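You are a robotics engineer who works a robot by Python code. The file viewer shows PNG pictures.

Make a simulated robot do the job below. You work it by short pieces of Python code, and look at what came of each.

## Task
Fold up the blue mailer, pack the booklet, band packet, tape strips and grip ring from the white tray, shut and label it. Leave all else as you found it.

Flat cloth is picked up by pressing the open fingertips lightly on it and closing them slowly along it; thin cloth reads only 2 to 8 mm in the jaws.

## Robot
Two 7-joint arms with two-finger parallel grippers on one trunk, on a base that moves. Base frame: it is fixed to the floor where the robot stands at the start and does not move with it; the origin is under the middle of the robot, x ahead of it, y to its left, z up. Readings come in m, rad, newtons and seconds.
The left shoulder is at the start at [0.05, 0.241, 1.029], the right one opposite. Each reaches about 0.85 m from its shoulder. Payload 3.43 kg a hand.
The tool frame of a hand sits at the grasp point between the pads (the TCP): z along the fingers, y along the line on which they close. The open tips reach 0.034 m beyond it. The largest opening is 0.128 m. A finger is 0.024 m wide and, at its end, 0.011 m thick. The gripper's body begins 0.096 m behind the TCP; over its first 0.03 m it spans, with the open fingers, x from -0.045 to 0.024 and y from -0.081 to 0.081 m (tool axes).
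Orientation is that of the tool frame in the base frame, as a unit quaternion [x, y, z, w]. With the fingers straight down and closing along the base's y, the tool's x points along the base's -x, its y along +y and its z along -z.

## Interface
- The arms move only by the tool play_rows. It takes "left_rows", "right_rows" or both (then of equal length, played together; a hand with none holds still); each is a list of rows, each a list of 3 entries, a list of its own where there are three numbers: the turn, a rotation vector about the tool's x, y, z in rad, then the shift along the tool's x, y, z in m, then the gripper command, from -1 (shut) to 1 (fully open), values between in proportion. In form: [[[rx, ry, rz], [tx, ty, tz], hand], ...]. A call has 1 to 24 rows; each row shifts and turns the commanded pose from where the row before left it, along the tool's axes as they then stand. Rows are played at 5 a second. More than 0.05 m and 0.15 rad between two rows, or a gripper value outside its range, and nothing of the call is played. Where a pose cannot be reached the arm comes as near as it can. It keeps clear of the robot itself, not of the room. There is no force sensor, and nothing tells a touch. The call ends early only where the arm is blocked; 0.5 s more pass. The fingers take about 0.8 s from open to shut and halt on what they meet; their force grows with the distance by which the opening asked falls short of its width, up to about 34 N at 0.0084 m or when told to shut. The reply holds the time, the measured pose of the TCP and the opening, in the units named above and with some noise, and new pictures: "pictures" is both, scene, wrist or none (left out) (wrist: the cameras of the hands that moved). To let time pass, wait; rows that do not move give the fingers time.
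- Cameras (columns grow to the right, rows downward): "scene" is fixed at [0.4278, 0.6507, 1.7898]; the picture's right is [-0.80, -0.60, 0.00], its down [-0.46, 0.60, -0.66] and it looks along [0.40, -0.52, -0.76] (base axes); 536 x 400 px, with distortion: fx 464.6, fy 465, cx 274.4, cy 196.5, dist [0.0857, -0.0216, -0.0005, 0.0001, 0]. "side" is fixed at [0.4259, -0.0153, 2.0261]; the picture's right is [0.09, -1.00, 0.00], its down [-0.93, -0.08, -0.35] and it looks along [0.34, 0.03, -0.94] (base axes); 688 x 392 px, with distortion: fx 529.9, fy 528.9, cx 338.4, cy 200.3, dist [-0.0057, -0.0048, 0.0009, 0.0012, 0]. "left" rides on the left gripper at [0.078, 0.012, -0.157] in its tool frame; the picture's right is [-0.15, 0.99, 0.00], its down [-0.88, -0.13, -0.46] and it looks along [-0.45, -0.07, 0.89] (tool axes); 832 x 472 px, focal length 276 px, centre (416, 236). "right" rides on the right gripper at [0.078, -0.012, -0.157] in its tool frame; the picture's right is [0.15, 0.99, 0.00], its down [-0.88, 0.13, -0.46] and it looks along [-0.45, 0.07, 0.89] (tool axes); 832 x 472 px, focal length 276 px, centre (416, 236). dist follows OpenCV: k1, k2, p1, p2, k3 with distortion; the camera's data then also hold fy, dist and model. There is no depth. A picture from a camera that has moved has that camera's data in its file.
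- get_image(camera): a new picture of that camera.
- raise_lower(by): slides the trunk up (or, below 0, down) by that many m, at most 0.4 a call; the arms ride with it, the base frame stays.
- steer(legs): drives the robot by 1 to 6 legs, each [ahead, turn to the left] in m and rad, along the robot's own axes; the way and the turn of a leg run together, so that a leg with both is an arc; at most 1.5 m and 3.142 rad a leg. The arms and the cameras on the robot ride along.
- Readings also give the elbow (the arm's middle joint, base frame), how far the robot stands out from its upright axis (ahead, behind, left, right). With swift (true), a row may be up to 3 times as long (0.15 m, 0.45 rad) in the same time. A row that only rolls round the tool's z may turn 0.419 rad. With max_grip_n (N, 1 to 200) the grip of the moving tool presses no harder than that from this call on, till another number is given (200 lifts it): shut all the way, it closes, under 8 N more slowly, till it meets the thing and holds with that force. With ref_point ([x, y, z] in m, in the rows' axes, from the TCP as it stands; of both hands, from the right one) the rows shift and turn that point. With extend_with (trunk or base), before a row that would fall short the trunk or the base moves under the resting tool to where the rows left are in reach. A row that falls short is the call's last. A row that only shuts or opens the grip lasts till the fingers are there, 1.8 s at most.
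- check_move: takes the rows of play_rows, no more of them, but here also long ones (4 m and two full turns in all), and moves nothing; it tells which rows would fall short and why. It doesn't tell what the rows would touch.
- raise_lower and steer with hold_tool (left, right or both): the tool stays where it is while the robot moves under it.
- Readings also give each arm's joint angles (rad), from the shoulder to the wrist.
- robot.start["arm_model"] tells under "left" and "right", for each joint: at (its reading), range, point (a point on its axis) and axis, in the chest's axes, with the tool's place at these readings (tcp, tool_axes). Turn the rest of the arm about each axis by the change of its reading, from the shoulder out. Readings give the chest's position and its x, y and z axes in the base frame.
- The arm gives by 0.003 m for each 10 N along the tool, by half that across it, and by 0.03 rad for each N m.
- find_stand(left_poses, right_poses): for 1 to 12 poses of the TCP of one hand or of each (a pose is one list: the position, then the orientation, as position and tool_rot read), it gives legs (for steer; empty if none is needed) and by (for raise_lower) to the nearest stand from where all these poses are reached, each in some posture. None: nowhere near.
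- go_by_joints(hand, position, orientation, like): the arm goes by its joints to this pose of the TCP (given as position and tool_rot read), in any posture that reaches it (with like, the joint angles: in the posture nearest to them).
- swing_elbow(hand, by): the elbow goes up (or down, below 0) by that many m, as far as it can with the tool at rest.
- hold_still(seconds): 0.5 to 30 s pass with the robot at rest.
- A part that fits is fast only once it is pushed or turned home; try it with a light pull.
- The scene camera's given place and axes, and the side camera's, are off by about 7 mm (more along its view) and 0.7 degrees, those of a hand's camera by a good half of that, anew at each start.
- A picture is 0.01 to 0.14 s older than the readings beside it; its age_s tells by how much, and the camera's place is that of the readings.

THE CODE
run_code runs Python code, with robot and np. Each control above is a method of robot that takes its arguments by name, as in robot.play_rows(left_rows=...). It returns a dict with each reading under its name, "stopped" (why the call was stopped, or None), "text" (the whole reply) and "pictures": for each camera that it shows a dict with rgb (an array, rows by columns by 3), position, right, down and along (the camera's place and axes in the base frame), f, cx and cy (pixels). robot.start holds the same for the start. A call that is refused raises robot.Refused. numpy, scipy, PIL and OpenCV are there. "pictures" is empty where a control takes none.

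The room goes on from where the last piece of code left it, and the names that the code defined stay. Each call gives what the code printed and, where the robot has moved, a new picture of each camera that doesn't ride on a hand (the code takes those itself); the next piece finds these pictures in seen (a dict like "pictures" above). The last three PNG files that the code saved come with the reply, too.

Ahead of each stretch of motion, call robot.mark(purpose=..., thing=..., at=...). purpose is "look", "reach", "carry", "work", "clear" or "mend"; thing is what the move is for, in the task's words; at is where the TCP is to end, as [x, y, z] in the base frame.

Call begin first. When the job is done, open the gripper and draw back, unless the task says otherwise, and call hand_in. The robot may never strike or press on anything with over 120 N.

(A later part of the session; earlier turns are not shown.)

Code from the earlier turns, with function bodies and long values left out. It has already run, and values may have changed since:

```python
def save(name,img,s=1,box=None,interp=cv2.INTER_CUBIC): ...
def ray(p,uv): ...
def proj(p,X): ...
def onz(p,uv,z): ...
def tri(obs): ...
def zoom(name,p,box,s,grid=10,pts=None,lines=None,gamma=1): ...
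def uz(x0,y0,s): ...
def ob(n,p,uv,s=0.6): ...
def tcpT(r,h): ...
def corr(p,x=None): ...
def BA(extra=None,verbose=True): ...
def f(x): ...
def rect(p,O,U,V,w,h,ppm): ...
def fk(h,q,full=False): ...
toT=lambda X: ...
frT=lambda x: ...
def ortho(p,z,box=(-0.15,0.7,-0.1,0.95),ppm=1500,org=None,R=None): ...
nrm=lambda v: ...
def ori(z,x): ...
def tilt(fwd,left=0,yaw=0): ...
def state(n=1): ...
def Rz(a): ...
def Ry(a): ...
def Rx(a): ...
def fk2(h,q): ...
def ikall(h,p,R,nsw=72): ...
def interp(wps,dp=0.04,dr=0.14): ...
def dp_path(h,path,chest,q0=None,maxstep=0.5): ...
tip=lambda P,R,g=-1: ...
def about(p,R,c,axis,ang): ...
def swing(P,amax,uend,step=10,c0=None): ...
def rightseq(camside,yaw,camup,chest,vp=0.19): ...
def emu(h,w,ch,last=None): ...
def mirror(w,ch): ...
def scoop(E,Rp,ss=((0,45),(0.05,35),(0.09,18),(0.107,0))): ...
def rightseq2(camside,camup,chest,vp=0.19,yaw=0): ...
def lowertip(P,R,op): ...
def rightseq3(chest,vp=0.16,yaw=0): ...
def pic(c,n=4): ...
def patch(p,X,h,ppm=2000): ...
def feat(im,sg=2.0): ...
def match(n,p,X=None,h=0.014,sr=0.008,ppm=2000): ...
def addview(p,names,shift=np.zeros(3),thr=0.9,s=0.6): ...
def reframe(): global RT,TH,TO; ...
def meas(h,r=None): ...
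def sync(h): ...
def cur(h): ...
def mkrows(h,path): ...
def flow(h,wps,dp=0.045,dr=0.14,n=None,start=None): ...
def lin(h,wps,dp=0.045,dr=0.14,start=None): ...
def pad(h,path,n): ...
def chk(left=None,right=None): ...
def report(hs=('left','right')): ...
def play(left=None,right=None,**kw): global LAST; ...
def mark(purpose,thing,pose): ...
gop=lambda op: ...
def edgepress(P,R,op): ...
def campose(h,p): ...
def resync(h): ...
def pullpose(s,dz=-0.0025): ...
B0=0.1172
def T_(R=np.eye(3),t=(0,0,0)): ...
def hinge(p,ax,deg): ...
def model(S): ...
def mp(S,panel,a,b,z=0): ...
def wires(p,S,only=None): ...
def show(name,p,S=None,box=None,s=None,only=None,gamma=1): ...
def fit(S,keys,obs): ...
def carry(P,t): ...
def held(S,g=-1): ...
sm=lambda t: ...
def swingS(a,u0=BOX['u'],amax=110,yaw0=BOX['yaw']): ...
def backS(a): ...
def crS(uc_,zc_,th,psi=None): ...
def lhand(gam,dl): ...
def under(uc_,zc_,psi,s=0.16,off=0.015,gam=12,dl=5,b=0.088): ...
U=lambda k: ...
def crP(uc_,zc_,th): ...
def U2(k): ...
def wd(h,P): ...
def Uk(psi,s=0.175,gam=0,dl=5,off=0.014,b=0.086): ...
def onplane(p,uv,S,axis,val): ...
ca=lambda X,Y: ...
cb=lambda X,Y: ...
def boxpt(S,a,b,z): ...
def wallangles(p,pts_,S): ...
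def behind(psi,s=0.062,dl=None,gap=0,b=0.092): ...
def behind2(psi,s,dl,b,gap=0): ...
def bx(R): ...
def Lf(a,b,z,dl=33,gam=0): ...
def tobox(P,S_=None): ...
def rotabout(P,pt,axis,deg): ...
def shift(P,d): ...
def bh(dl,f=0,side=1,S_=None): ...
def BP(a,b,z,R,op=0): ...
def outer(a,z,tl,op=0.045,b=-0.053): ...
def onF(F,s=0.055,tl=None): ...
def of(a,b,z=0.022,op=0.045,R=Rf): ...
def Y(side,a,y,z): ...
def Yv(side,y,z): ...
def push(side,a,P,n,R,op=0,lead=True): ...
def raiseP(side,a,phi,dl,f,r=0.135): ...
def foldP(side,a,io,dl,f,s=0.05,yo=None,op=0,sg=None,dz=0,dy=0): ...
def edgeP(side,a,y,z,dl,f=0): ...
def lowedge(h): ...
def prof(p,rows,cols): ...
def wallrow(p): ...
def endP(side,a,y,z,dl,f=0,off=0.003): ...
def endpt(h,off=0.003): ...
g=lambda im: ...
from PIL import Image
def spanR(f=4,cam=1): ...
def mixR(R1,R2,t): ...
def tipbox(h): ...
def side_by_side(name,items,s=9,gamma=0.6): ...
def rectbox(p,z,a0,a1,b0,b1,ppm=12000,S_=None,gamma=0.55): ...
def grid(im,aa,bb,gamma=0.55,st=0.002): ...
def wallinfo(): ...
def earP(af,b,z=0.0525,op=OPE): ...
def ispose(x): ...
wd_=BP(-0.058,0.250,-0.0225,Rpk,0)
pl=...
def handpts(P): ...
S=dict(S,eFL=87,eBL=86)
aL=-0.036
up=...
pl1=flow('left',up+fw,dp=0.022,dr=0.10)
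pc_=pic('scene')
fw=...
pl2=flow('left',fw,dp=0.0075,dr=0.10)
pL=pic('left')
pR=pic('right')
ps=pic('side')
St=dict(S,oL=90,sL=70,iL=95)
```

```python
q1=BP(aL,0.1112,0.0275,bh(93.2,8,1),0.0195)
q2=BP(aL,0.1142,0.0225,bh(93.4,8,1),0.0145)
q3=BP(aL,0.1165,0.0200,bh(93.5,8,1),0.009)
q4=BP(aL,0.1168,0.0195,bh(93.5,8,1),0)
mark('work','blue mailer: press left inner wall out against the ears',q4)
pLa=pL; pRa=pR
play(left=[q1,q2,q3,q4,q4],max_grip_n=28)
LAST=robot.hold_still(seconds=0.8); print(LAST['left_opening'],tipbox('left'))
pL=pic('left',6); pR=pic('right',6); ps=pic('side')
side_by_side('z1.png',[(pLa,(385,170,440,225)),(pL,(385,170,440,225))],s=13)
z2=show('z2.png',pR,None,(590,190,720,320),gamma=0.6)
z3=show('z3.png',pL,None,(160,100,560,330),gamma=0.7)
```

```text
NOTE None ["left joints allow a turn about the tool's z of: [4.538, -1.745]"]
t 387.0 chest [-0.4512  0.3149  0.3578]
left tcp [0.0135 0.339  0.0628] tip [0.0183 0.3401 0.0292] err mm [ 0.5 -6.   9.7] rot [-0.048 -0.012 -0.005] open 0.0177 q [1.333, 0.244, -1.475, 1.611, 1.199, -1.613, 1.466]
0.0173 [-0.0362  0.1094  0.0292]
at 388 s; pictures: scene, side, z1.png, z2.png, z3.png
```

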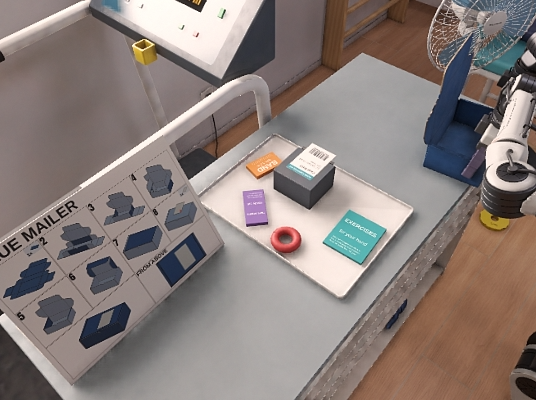

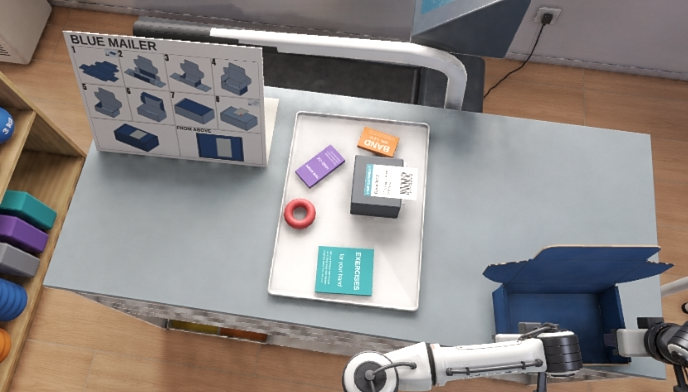

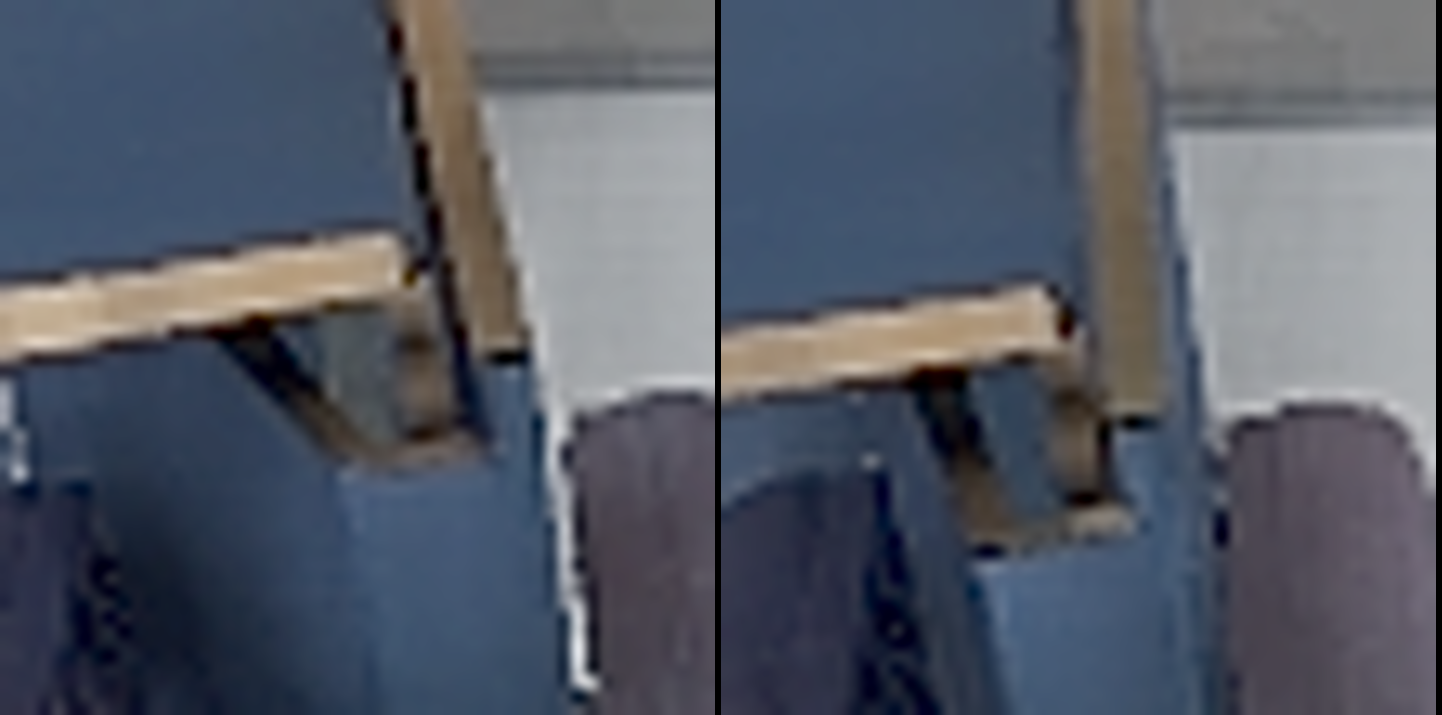

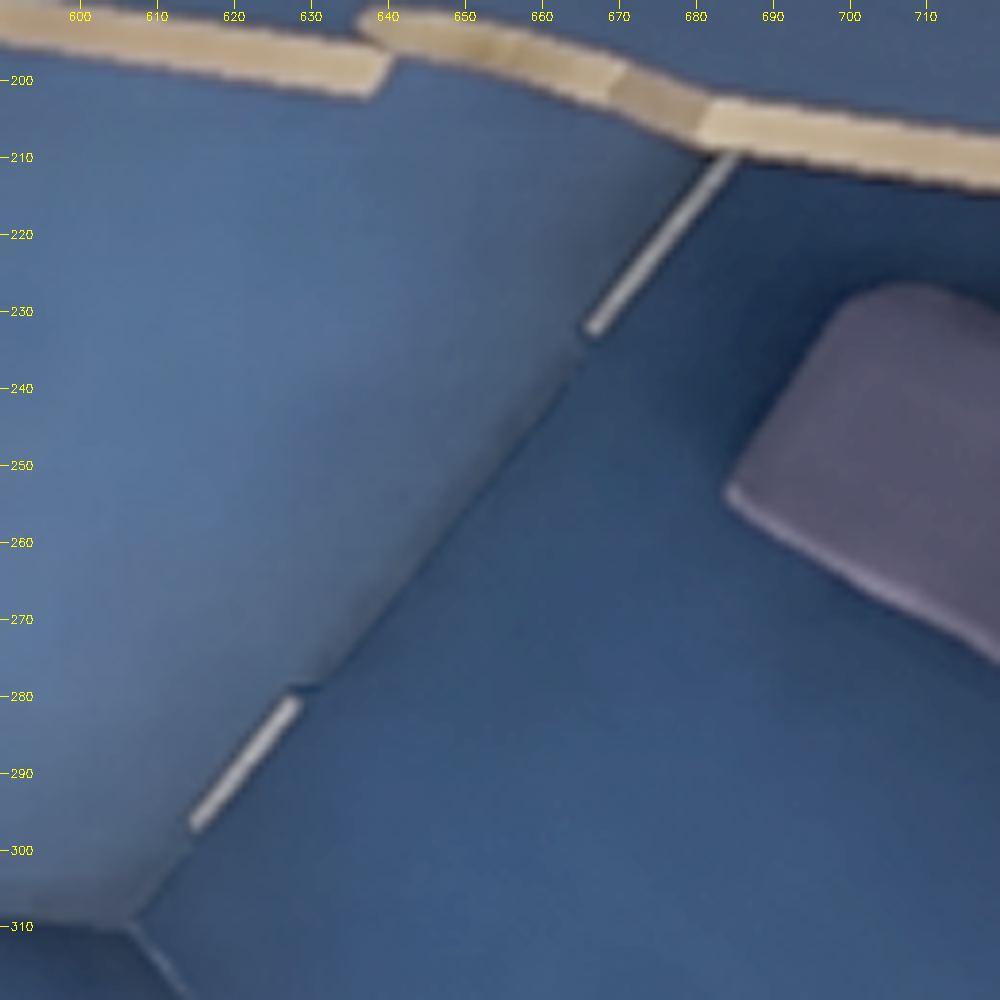

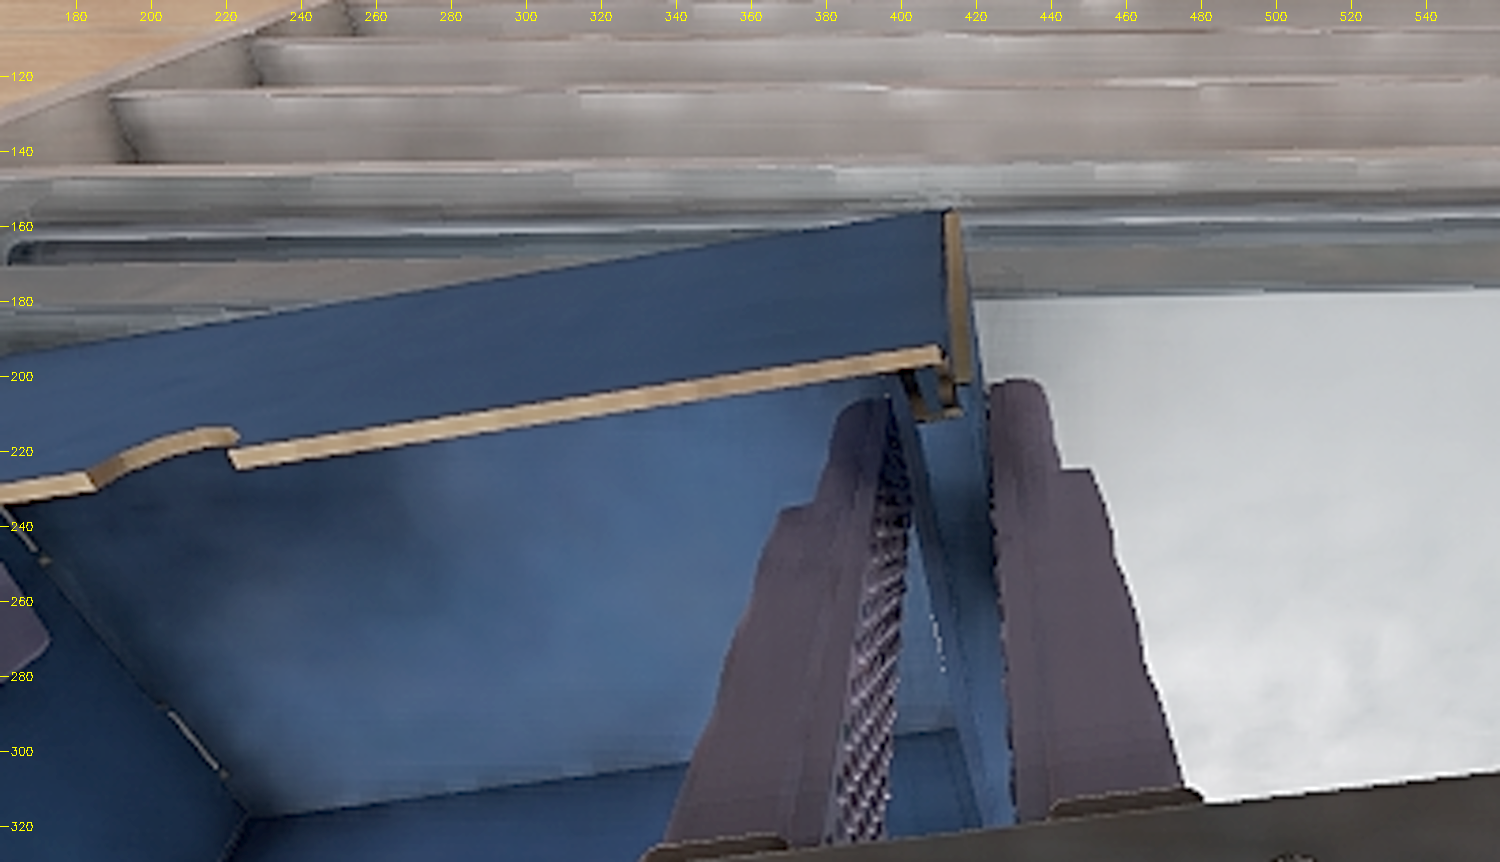

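```python
q5=BP(aL,0.1160,0.0285,bh(93.5,8,1),0)
q6=BP(aL,0.1162,0.0305,bh(93.5,8,1),0)
mark('work','blue mailer: press left inner wall out against the ears',q6)
pLa=pL; pRa=pR
play(left=[q5,q6,q6,q6])
LAST=robot.hold_still(seconds=0.8); print(LAST['left_opening'],tipbox('left'))
pL=pic('left',6); pR=pic('right',6); ps=pic('side')
side_by_side('z1.png',[(pLa,(385,170,440,225)),(pL,(385,170,440,225))],s=13)
z2=show('z2.png',pR,None,(590,190,720,320),gamma=0.6)
z3=show('z3.png',pL,None,(160,100,560,330),gamma=0.7)
```

```text
NOTE None ["left joints allow a turn about the tool's z of: [4.538, -1.745]"]
t 389.1 chest [-0.4504  0.3154  0.3569]
left tcp [0.0121 0.3443 0.0635] tip [0.0168 0.346  0.0299] err mm [-1.1 -0.1 -0.6] rot [-0.03  -0.008 -0.004] open 0.0092 q [1.337, 0.246, -1.477, 1.616, 1.201, -1.632, 1.466]
0.0091 [-0.0369  0.1151  0.0299]
at 390 s; pictures: scene, side, z1.png, z2.png, z3.png
```

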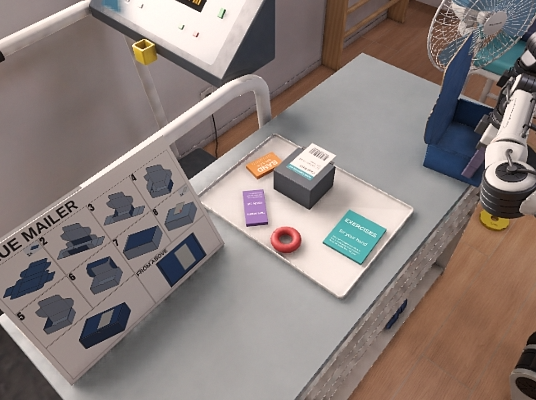

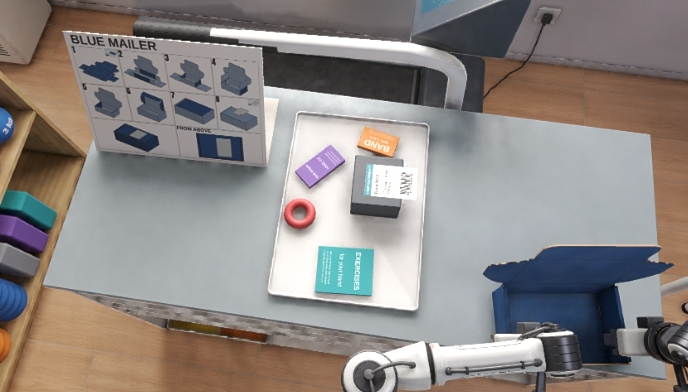

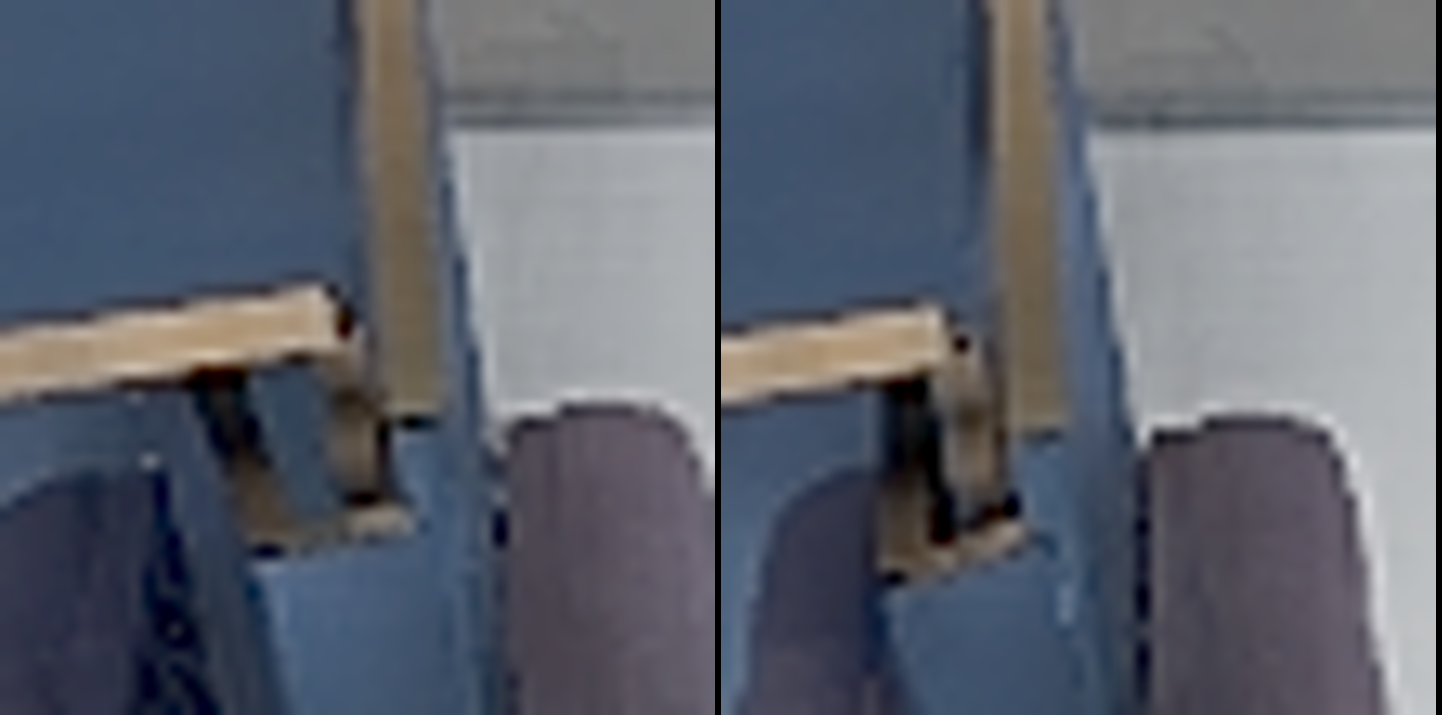

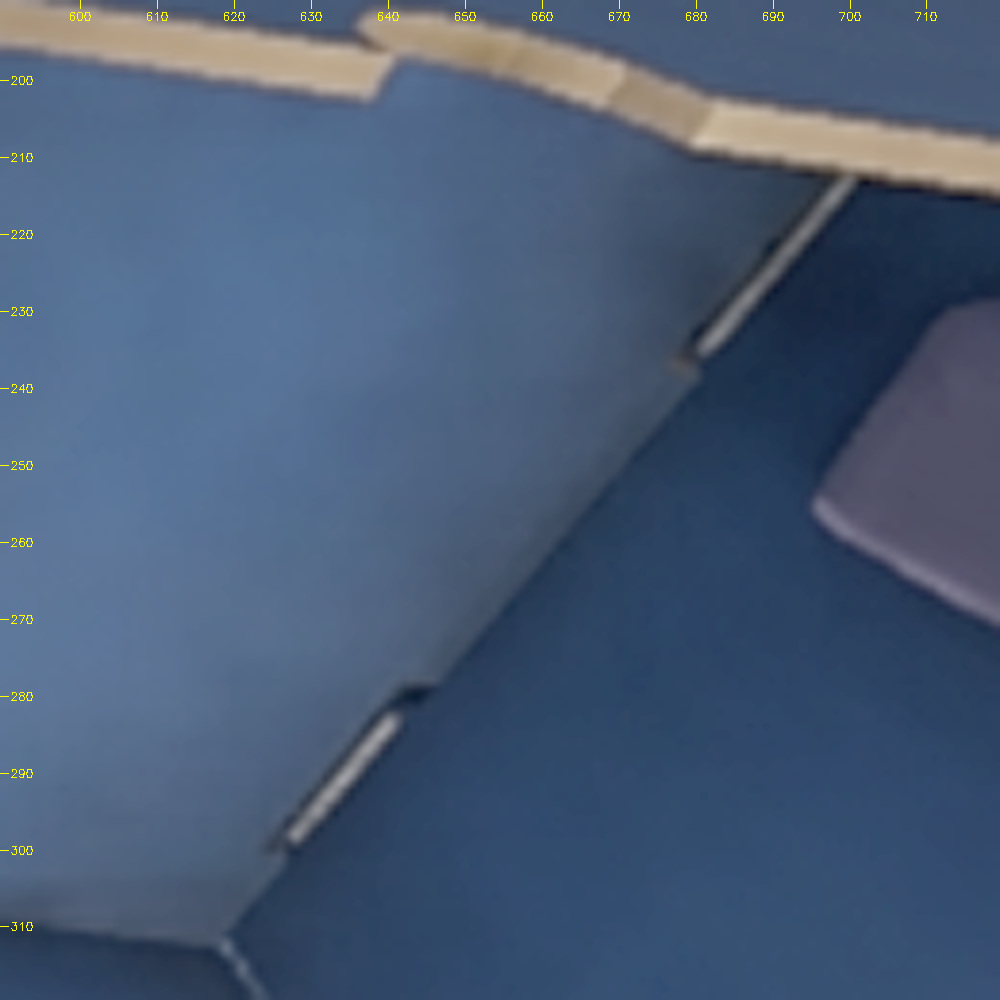

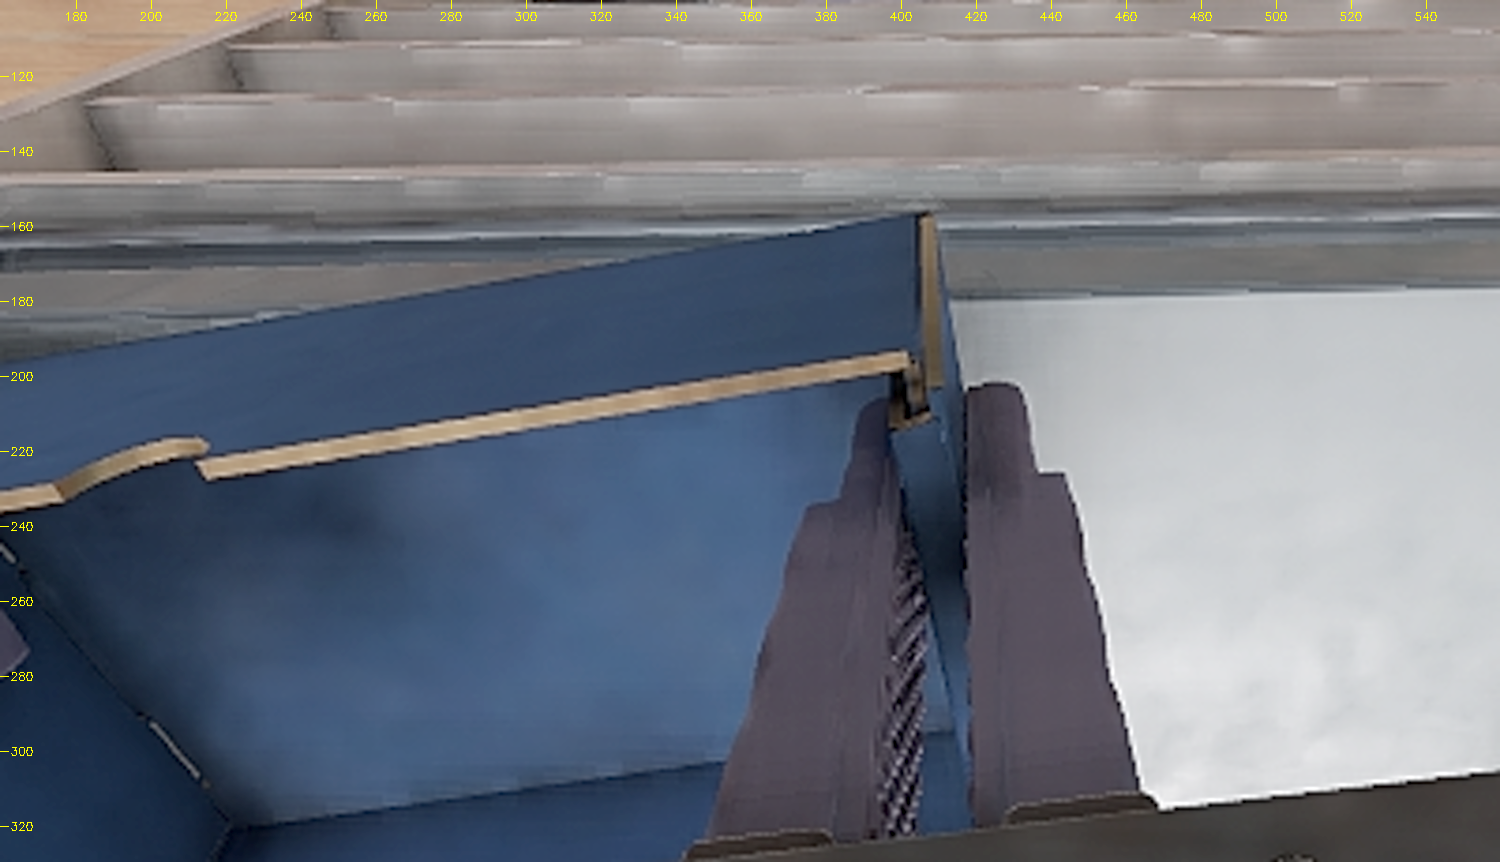

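```python
Lq=BP(aL,0.1163,0.0300,bh(93.5,8,1),0)
Rc=cur('right'); RpR=bh(52,3,-1)
r0=(Rc[0],Rc[1],gop(0.03))
r1=(Rc[0]+[0,0,0.035],Rc[1],gop(0.03))
r2=BP(-0.020,-0.100,0.102,bh(86,8,-1),0.022)
r3=BP(0.012,-0.02,0.108,bh(64,5,-1),0)
r4=BP(0.028,0.055,0.102,RpR,0)
r5=endP(1,0.031,-0.0075,0.0875,52,3)
pr=[r0,r0]+flow('right',[r1,r2,r3,r4,r5],start=r0,dp=0.035)
print(len(pr))
if chk(left=[Lq],right=pr):
    mark('reach','blue mailer: top of left side wall',r5)
    play(left=[Lq],right=pr,max_grip_n=5)
pLa=pL
pL=pic('left',6); pR=pic('right',8); ps=pic('side')
side_by_side('z1.png',[(pLa,(385,170,440,225)),(pL,(385,170,440,225))],s=13)
z2=show('z2.png',pR,None,(300,0,520,260),gamma=0.55)
z3=show('z3.png',pL,None,(120,100,560,330),gamma=0.7)
```

```text
11
check(11 rows): every row is in reach
NOTE None ["left joints allow a turn about the tool's z of: [4.538, -1.745]", "right joints allow a turn about the tool's z of: [2.269, -3.665]"]
t 393.5 chest [-0.4511  0.3146  0.3541]
left tcp [0.0126 0.3456 0.0625] tip [0.0171 0.348  0.0289] err mm [-0.5  1.  -1.1] rot [-0.008 -0.004 -0.004] open 0.0112 q [1.344, 0.234, -1.482, 1.604, 1.204, -1.651, 1.468]
right tcp [0.0857 0.3329 0.1139] tip [0.0843 0.3537 0.0871] err mm [ 0.   0.8 -2.2] rot [-0.003  0.005  0.001] open 0.0002 q [1.068, 0.312, -0.901, 1.321, 1.452, -1.431, 0.681]
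at 393 s; pictures: scene, side, z1.png, z2.png, z3.png
```

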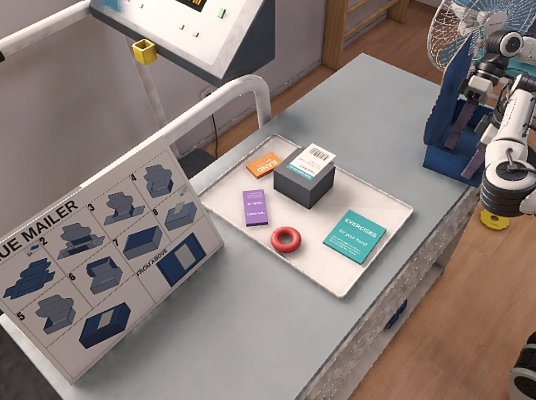

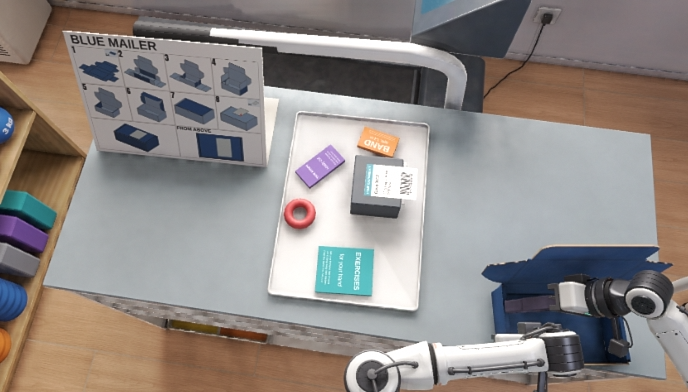

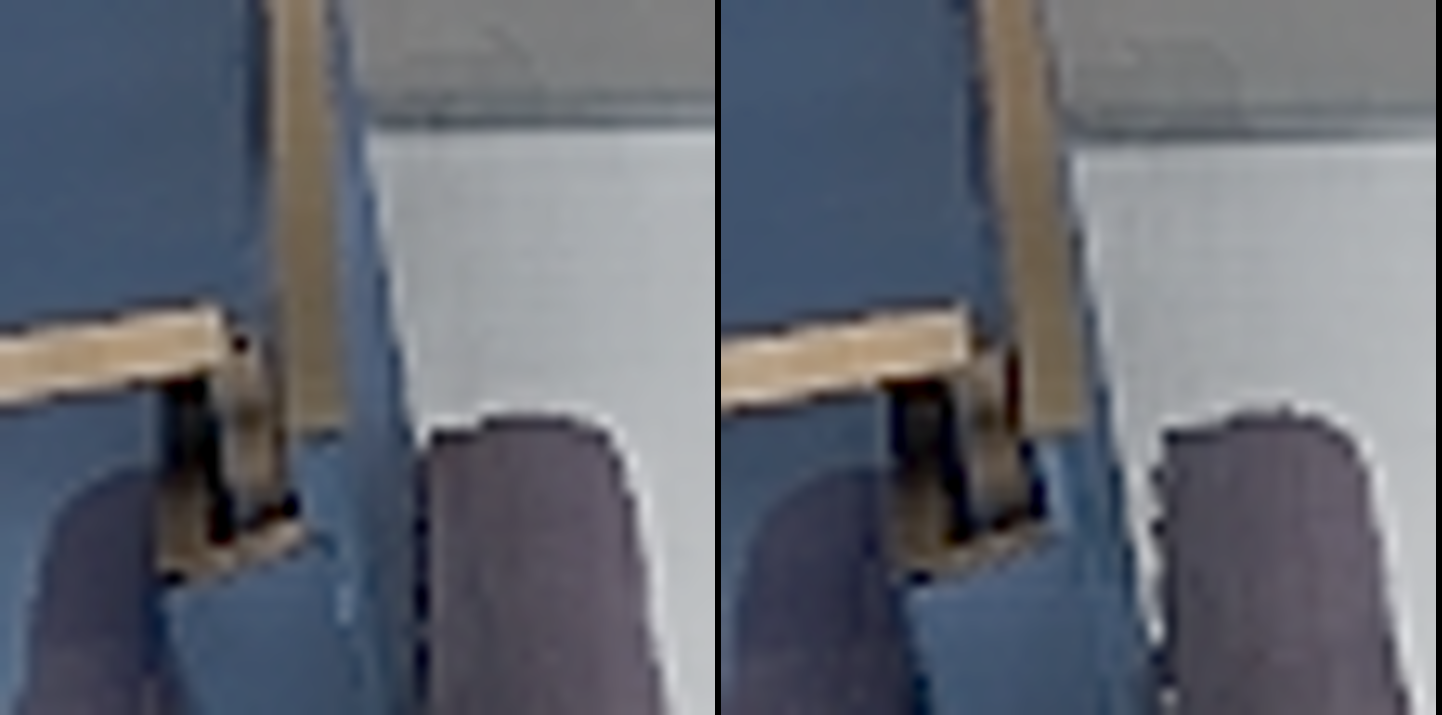

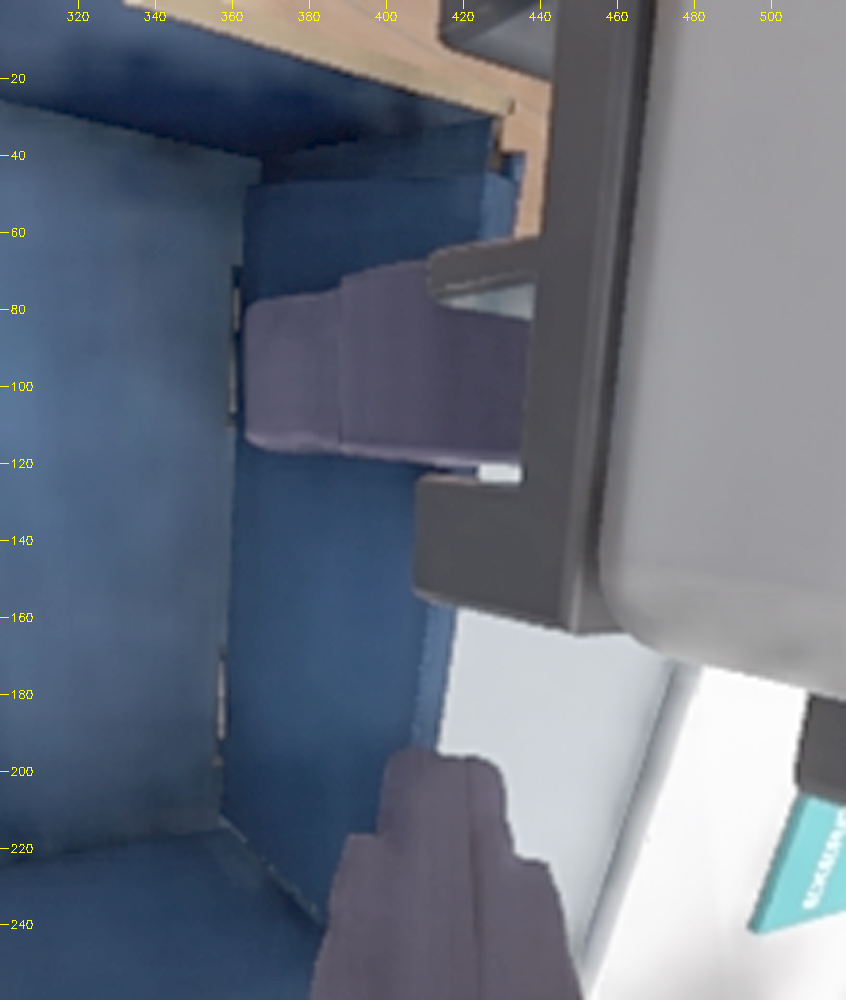

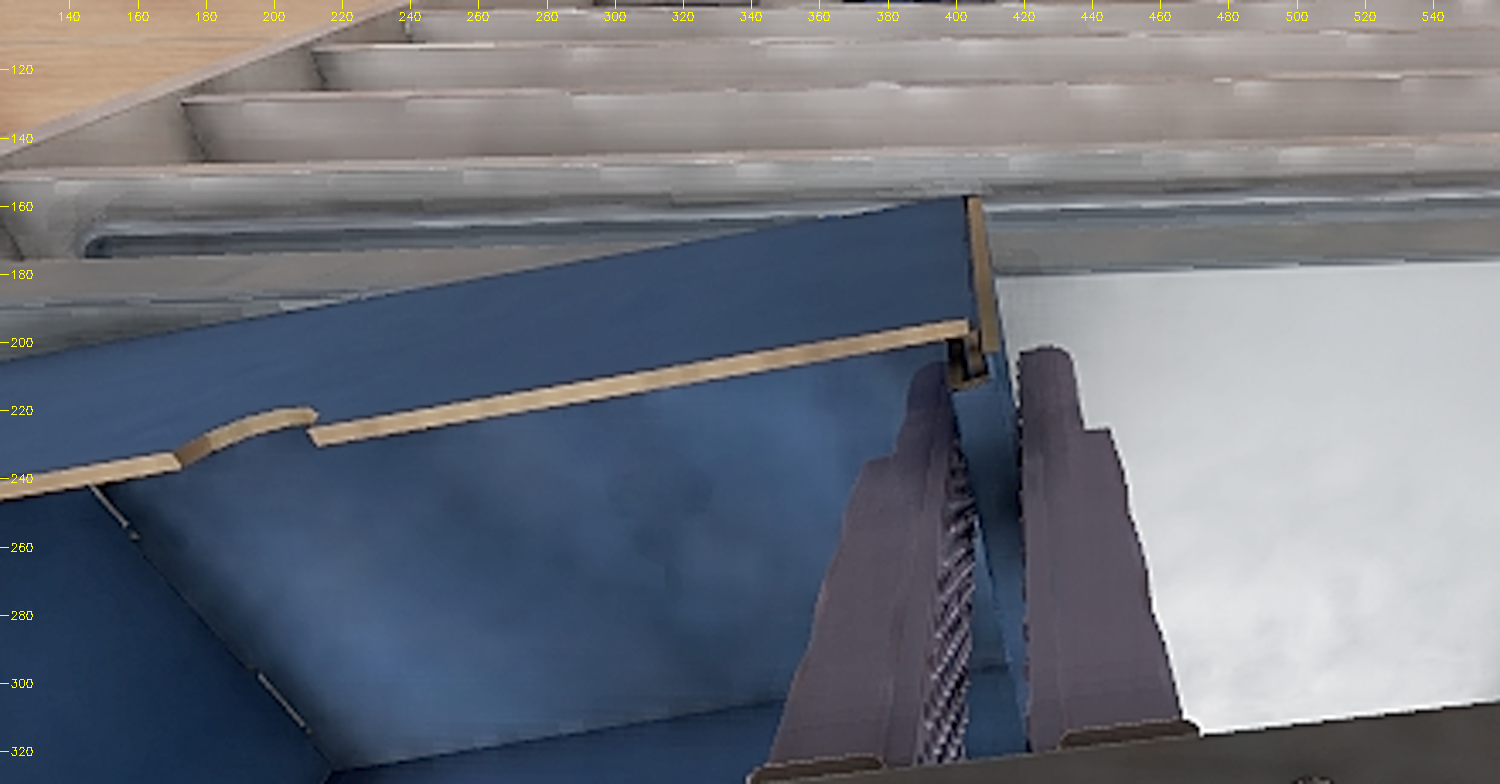

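```python
side_by_side('z1.png',[(pR,(342,155,372,225)),(pR,(348,55,378,125))],s=14,gamma=0.5)
Image.fromarray(grid(*rectbox(pR,0.0024,-0.08,0.08,0.098,0.128,ppm=7000))).save('z2.png')
def wallinfo(side):
    h,g=('right','left') if side==1 else ('left','right')
    p,R=meas(h); dn=R[:,1]*(1 if R[2,1]<0 else -1); e=tobox(p+0.034*R[:,2]+0.003*dn); ey=side*e[1]-B0
    p,R=meas(g); t=p+0.034*R[:,2]; op=LAST[g+'_opening']
    yl=R[:,1]*(1 if side*R[1,1]>0 else -1)
    s_=(0.079-t[2])/(-R[2,2]); yo=side*tobox(t-s_*R[:,2]+yl*op/2)[1]-B0
    print('contact a %.4f y %.4f z %.4f'%(e[0],ey,e[2]),'outer pad y %.4f'%yo,'open',op,'tip z %.4f'%t[2],'height along the normal %.2f mm'%((-0.616*(ey-yo)+0.788*e[2])*1000))
wallinfo(1)
```

```text
contact a 0.0310 y -0.0068 z 0.0852 outer pad y 0.0028 open 0.0112 tip z 0.0289 height along the normal 73.09 mm
at 393 s; pictures: z1.png, z2.png
```

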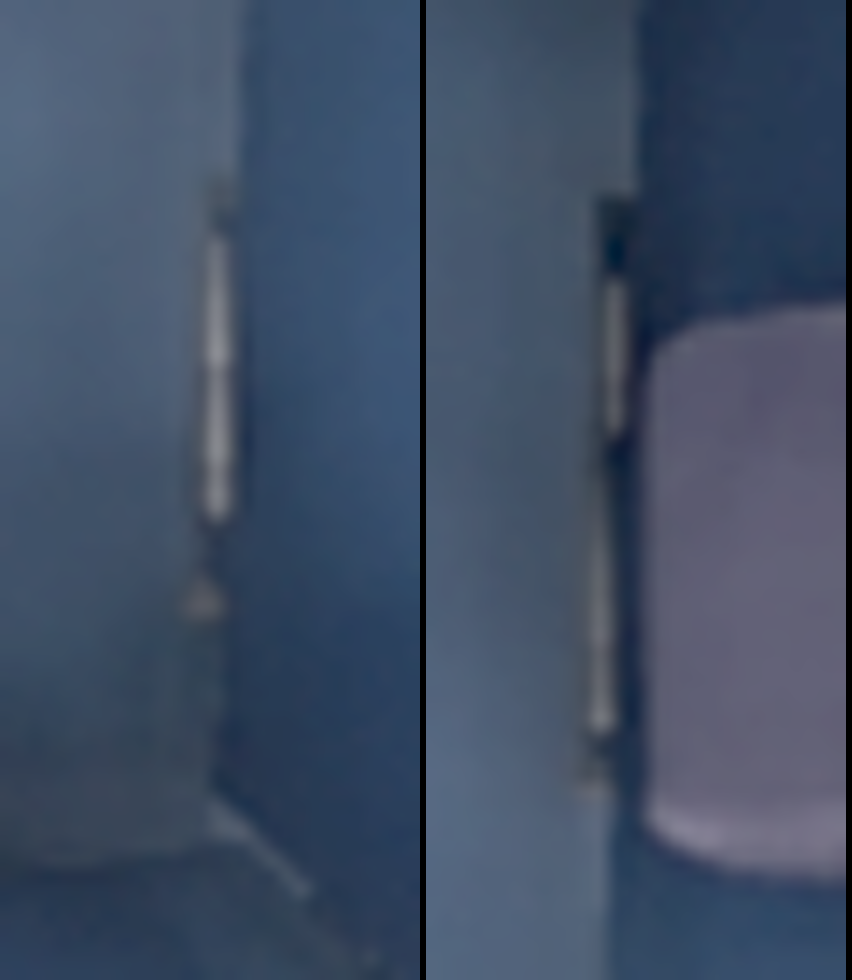

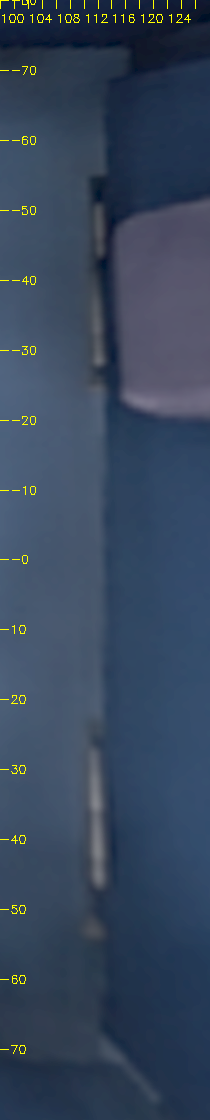

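```python
seq=[(-0.0058,0.082),(-0.0052,0.077),(-0.0045,0.072),(-0.0038,0.068),(-0.0034,0.0655),(-0.0034,0.0655)]
Rs=[endP(1,0.031,y,z,52,3) for y,z in seq]
Ls=[shift(Lq,[0,0,-d]) for d in (0,0.001,0.003,0.0045,0.0058,0.0058)]
mark('work','blue mailer: press left wall top down, tabs into slots',Rs[-1])
pLa=pL; pRa=pR
play(left=Ls,right=Rs); wallinfo(1)
pLb=pic('left',6); pRb=pic('right',6)
LAST=robot.hold_still(seconds=10); wallinfo(1)
pL=pic('left',6); pR=pic('right',6)
side_by_side('z2.png',[(p,(387,175,427,225)) for p in (pLa,pLb,pL)],s=13)
side_by_side('z1.png',[(p,(342,155,372,225)) for p in (pRa,pRb,pR)],s=14,gamma=0.5)
```

```text
NOTE None ["left joints allow a turn about the tool's z of: [4.538, -1.745]", "right joints allow a turn about the tool's z of: [2.443, -3.491]"]
t 394.7 chest [-0.4536  0.3153  0.3551]
left tcp [0.0114 0.3453 0.0601] tip [0.0162 0.3477 0.0265] err mm [-1.7  0.7  2.3] rot [-0.01  -0.01  -0.005] open 0.0112 q [1.337, 0.237, -1.484, 1.6, 1.196, -1.641, 1.463]
right tcp [0.0856 0.3359 0.1052] tip [0.0841 0.3572 0.0788] err mm [ 0.4 -0.2 11.1] rot [0.016 0.004 0.003] open 0.0002 q [1.051, 0.304, -0.897, 1.295, 1.456, -1.415, 0.648]
contact a 0.0313 y -0.0032 z 0.0769 outer pad y 0.0027 open 0.0112 tip z 0.0265 height along the normal 64.24 mm
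contact a 0.0314 y -0.0028 z 0.0769 outer pad y 0.0029 open 0.0112 tip z 0.0263 height along the normal 64.10 mm
at 405 s; pictures: scene, side, z2.png, z1.png
```

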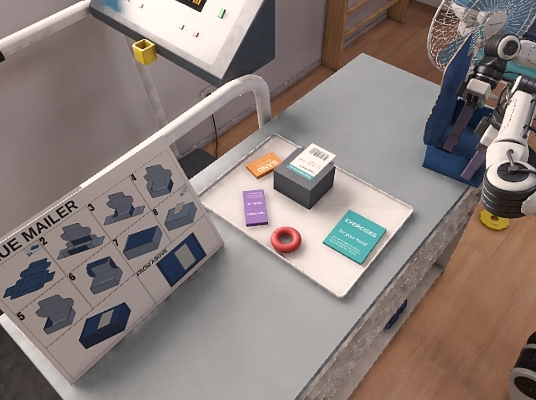

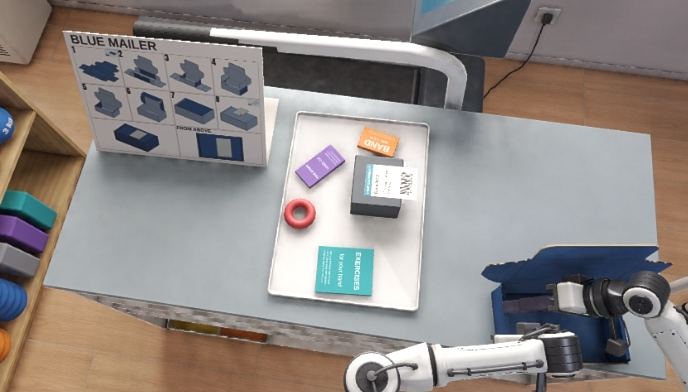

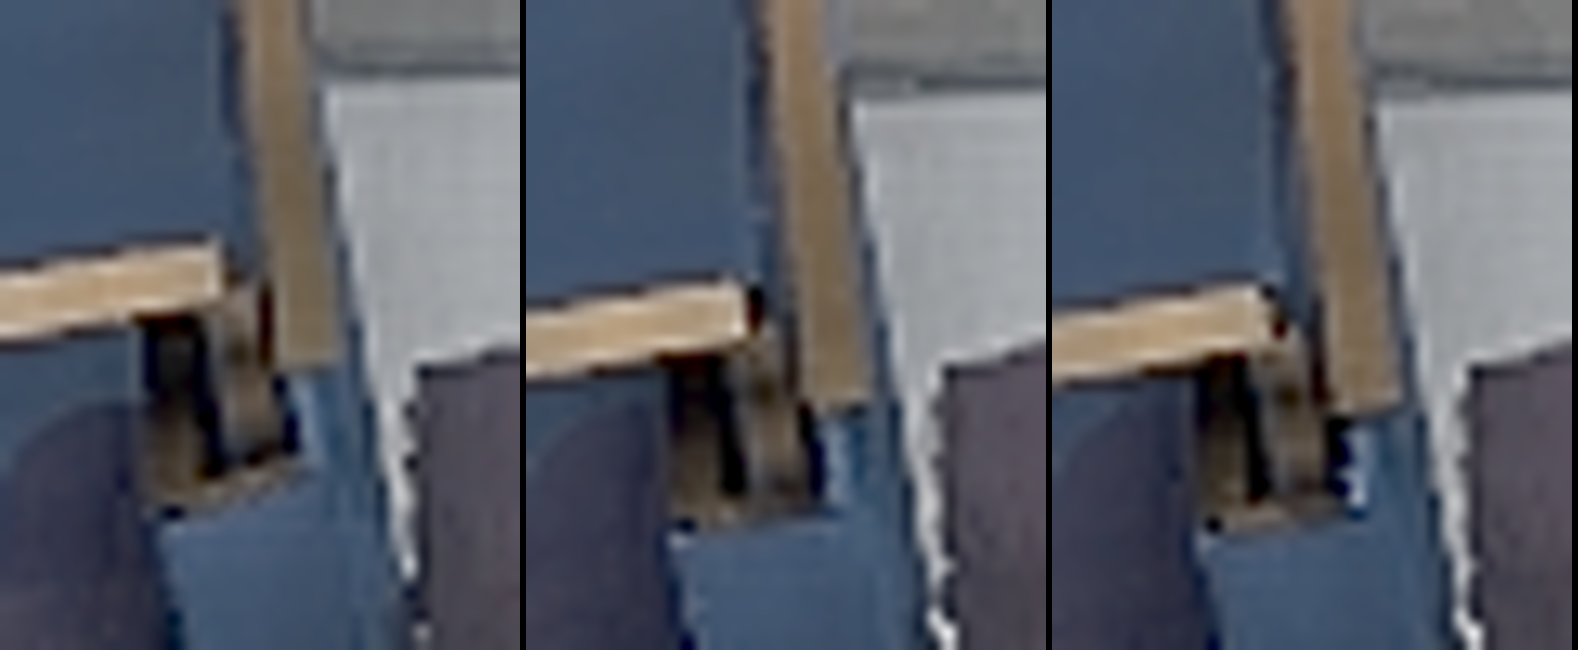

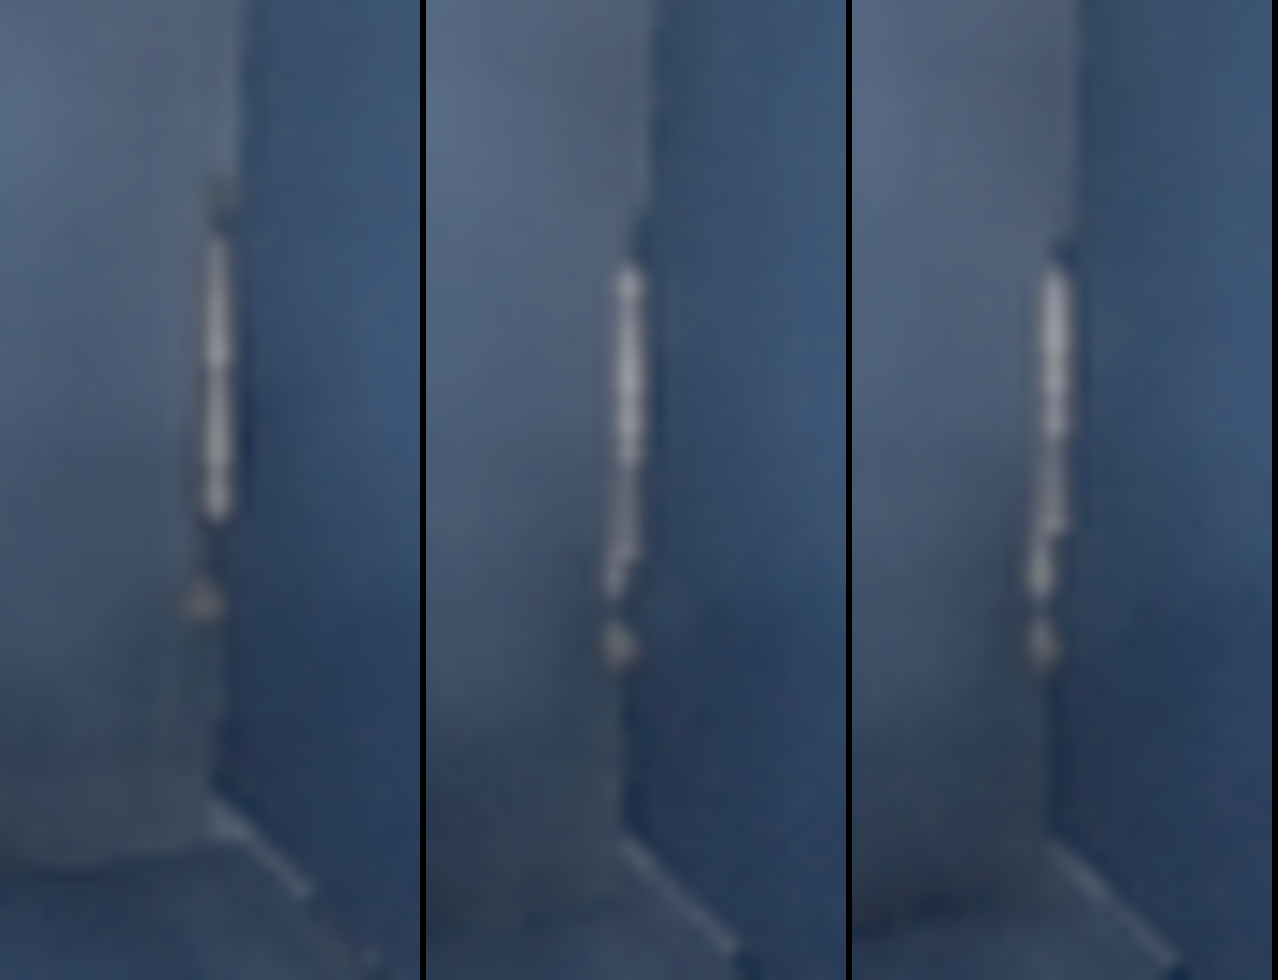

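```python
Lc=cur('left'); Lc2=(Lc[0],Lc[1],-1)
play(left=[Lc2],max_grip_n=20)
LAST=robot.hold_still(seconds=18); wallinfo(1)
pR=pic('right',6); pL=pic('left',6); ps=pic('side',8); pc_=pic('scene',8)
side_by_side('z1.png',[(pR,(342,155,372,225)),(pL,(387,165,427,235))],s=14,gamma=0.5)
for nm,uv in (('plate',(494,218)),('plate edge',(479,214)),('plate edge',(508,222)),('plate edge',(490,208)),('plate edge',(498,229)),('wheel',(527,385)),('stand',(528,210))):
    print(nm,toT(onz(corr(pc_),uv,0.01)).round(3))
save('z2.png',ortho(corr(ps),0.010,box=(0.03,0.56,0.49,0.90),ppm=2200))
save('z3.png',ortho(corr(pc_),0.010,box=(0.03,0.56,0.49,0.90),ppm=2200))
print(robot.start['text'][:1500])
```

```text
NOTE None ["left joints allow a turn about the tool's z of: [4.538, -1.745]"]
t 405.5 chest [-0.4533  0.3155  0.3549]
left tcp [0.0124 0.3457 0.0596] tip [0.0171 0.3476 0.026 ] err mm [-0.7  1.1  1.8] rot [-0.024 -0.01  -0.002] open 0.0098 q [1.333, 0.243, -1.48, 1.604, 1.197, -1.634, 1.463]
contact a 0.0318 y -0.0028 z 0.0770 outer pad y 0.0027 open 0.0098 tip z 0.0259 height along the normal 64.06 mm
plate [-0.031 -0.419 -0.85 ]
plate edge [ 0.033 -0.396 -0.85 ]
plate edge [-0.089 -0.438 -0.85 ]
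plate edge [ 0.01  -0.466 -0.85 ]
plate edge [-0.072 -0.369 -0.85 ]
wheel [-0.445  0.248 -0.851]
stand [-0.129 -0.57  -0.85 ]
time: 0.0
left_position: [0.5012, 0.0819, 1.1059]
left_tool_rot: [-0.001, 1.0, 0.0, 0.0]
left_opening: 0.128
left_joint angles: [2.183, 0.136, -1.587, 0.85, 2.011, -2.011, 0.81]
left_elbow: [0.3036, 0.2633, 1.2041]
right_position: [0.4025, -0.3444, 1.0767]
right_tool_rot: [0.001, 1.0, 0.0, -0.001]
right_opening: 0.128
right_joint angles: [-0.307, 2.346, 0.667, 1.545, -0.829, 1.773, -2.704]
right_elbow: [0.1336, -0.4544, 1.2381]
trunk travel left (down, up): [-0.2, 0.201]
robot x, y, heading: [0.0019, -0.0035, 0.001]
stands out: [0.55, 0.28, 0.326, 0.527]
chest position: [-0.0007, 0.0, 1.0289]
chest axes: [[1.0, 0.0, 0.0], [0.0, 1.0, 0.0], [0.0, 0.0, 1.0]]
at 424 s; pictures: scene, side, z1.png, z2.png, z3.png
```

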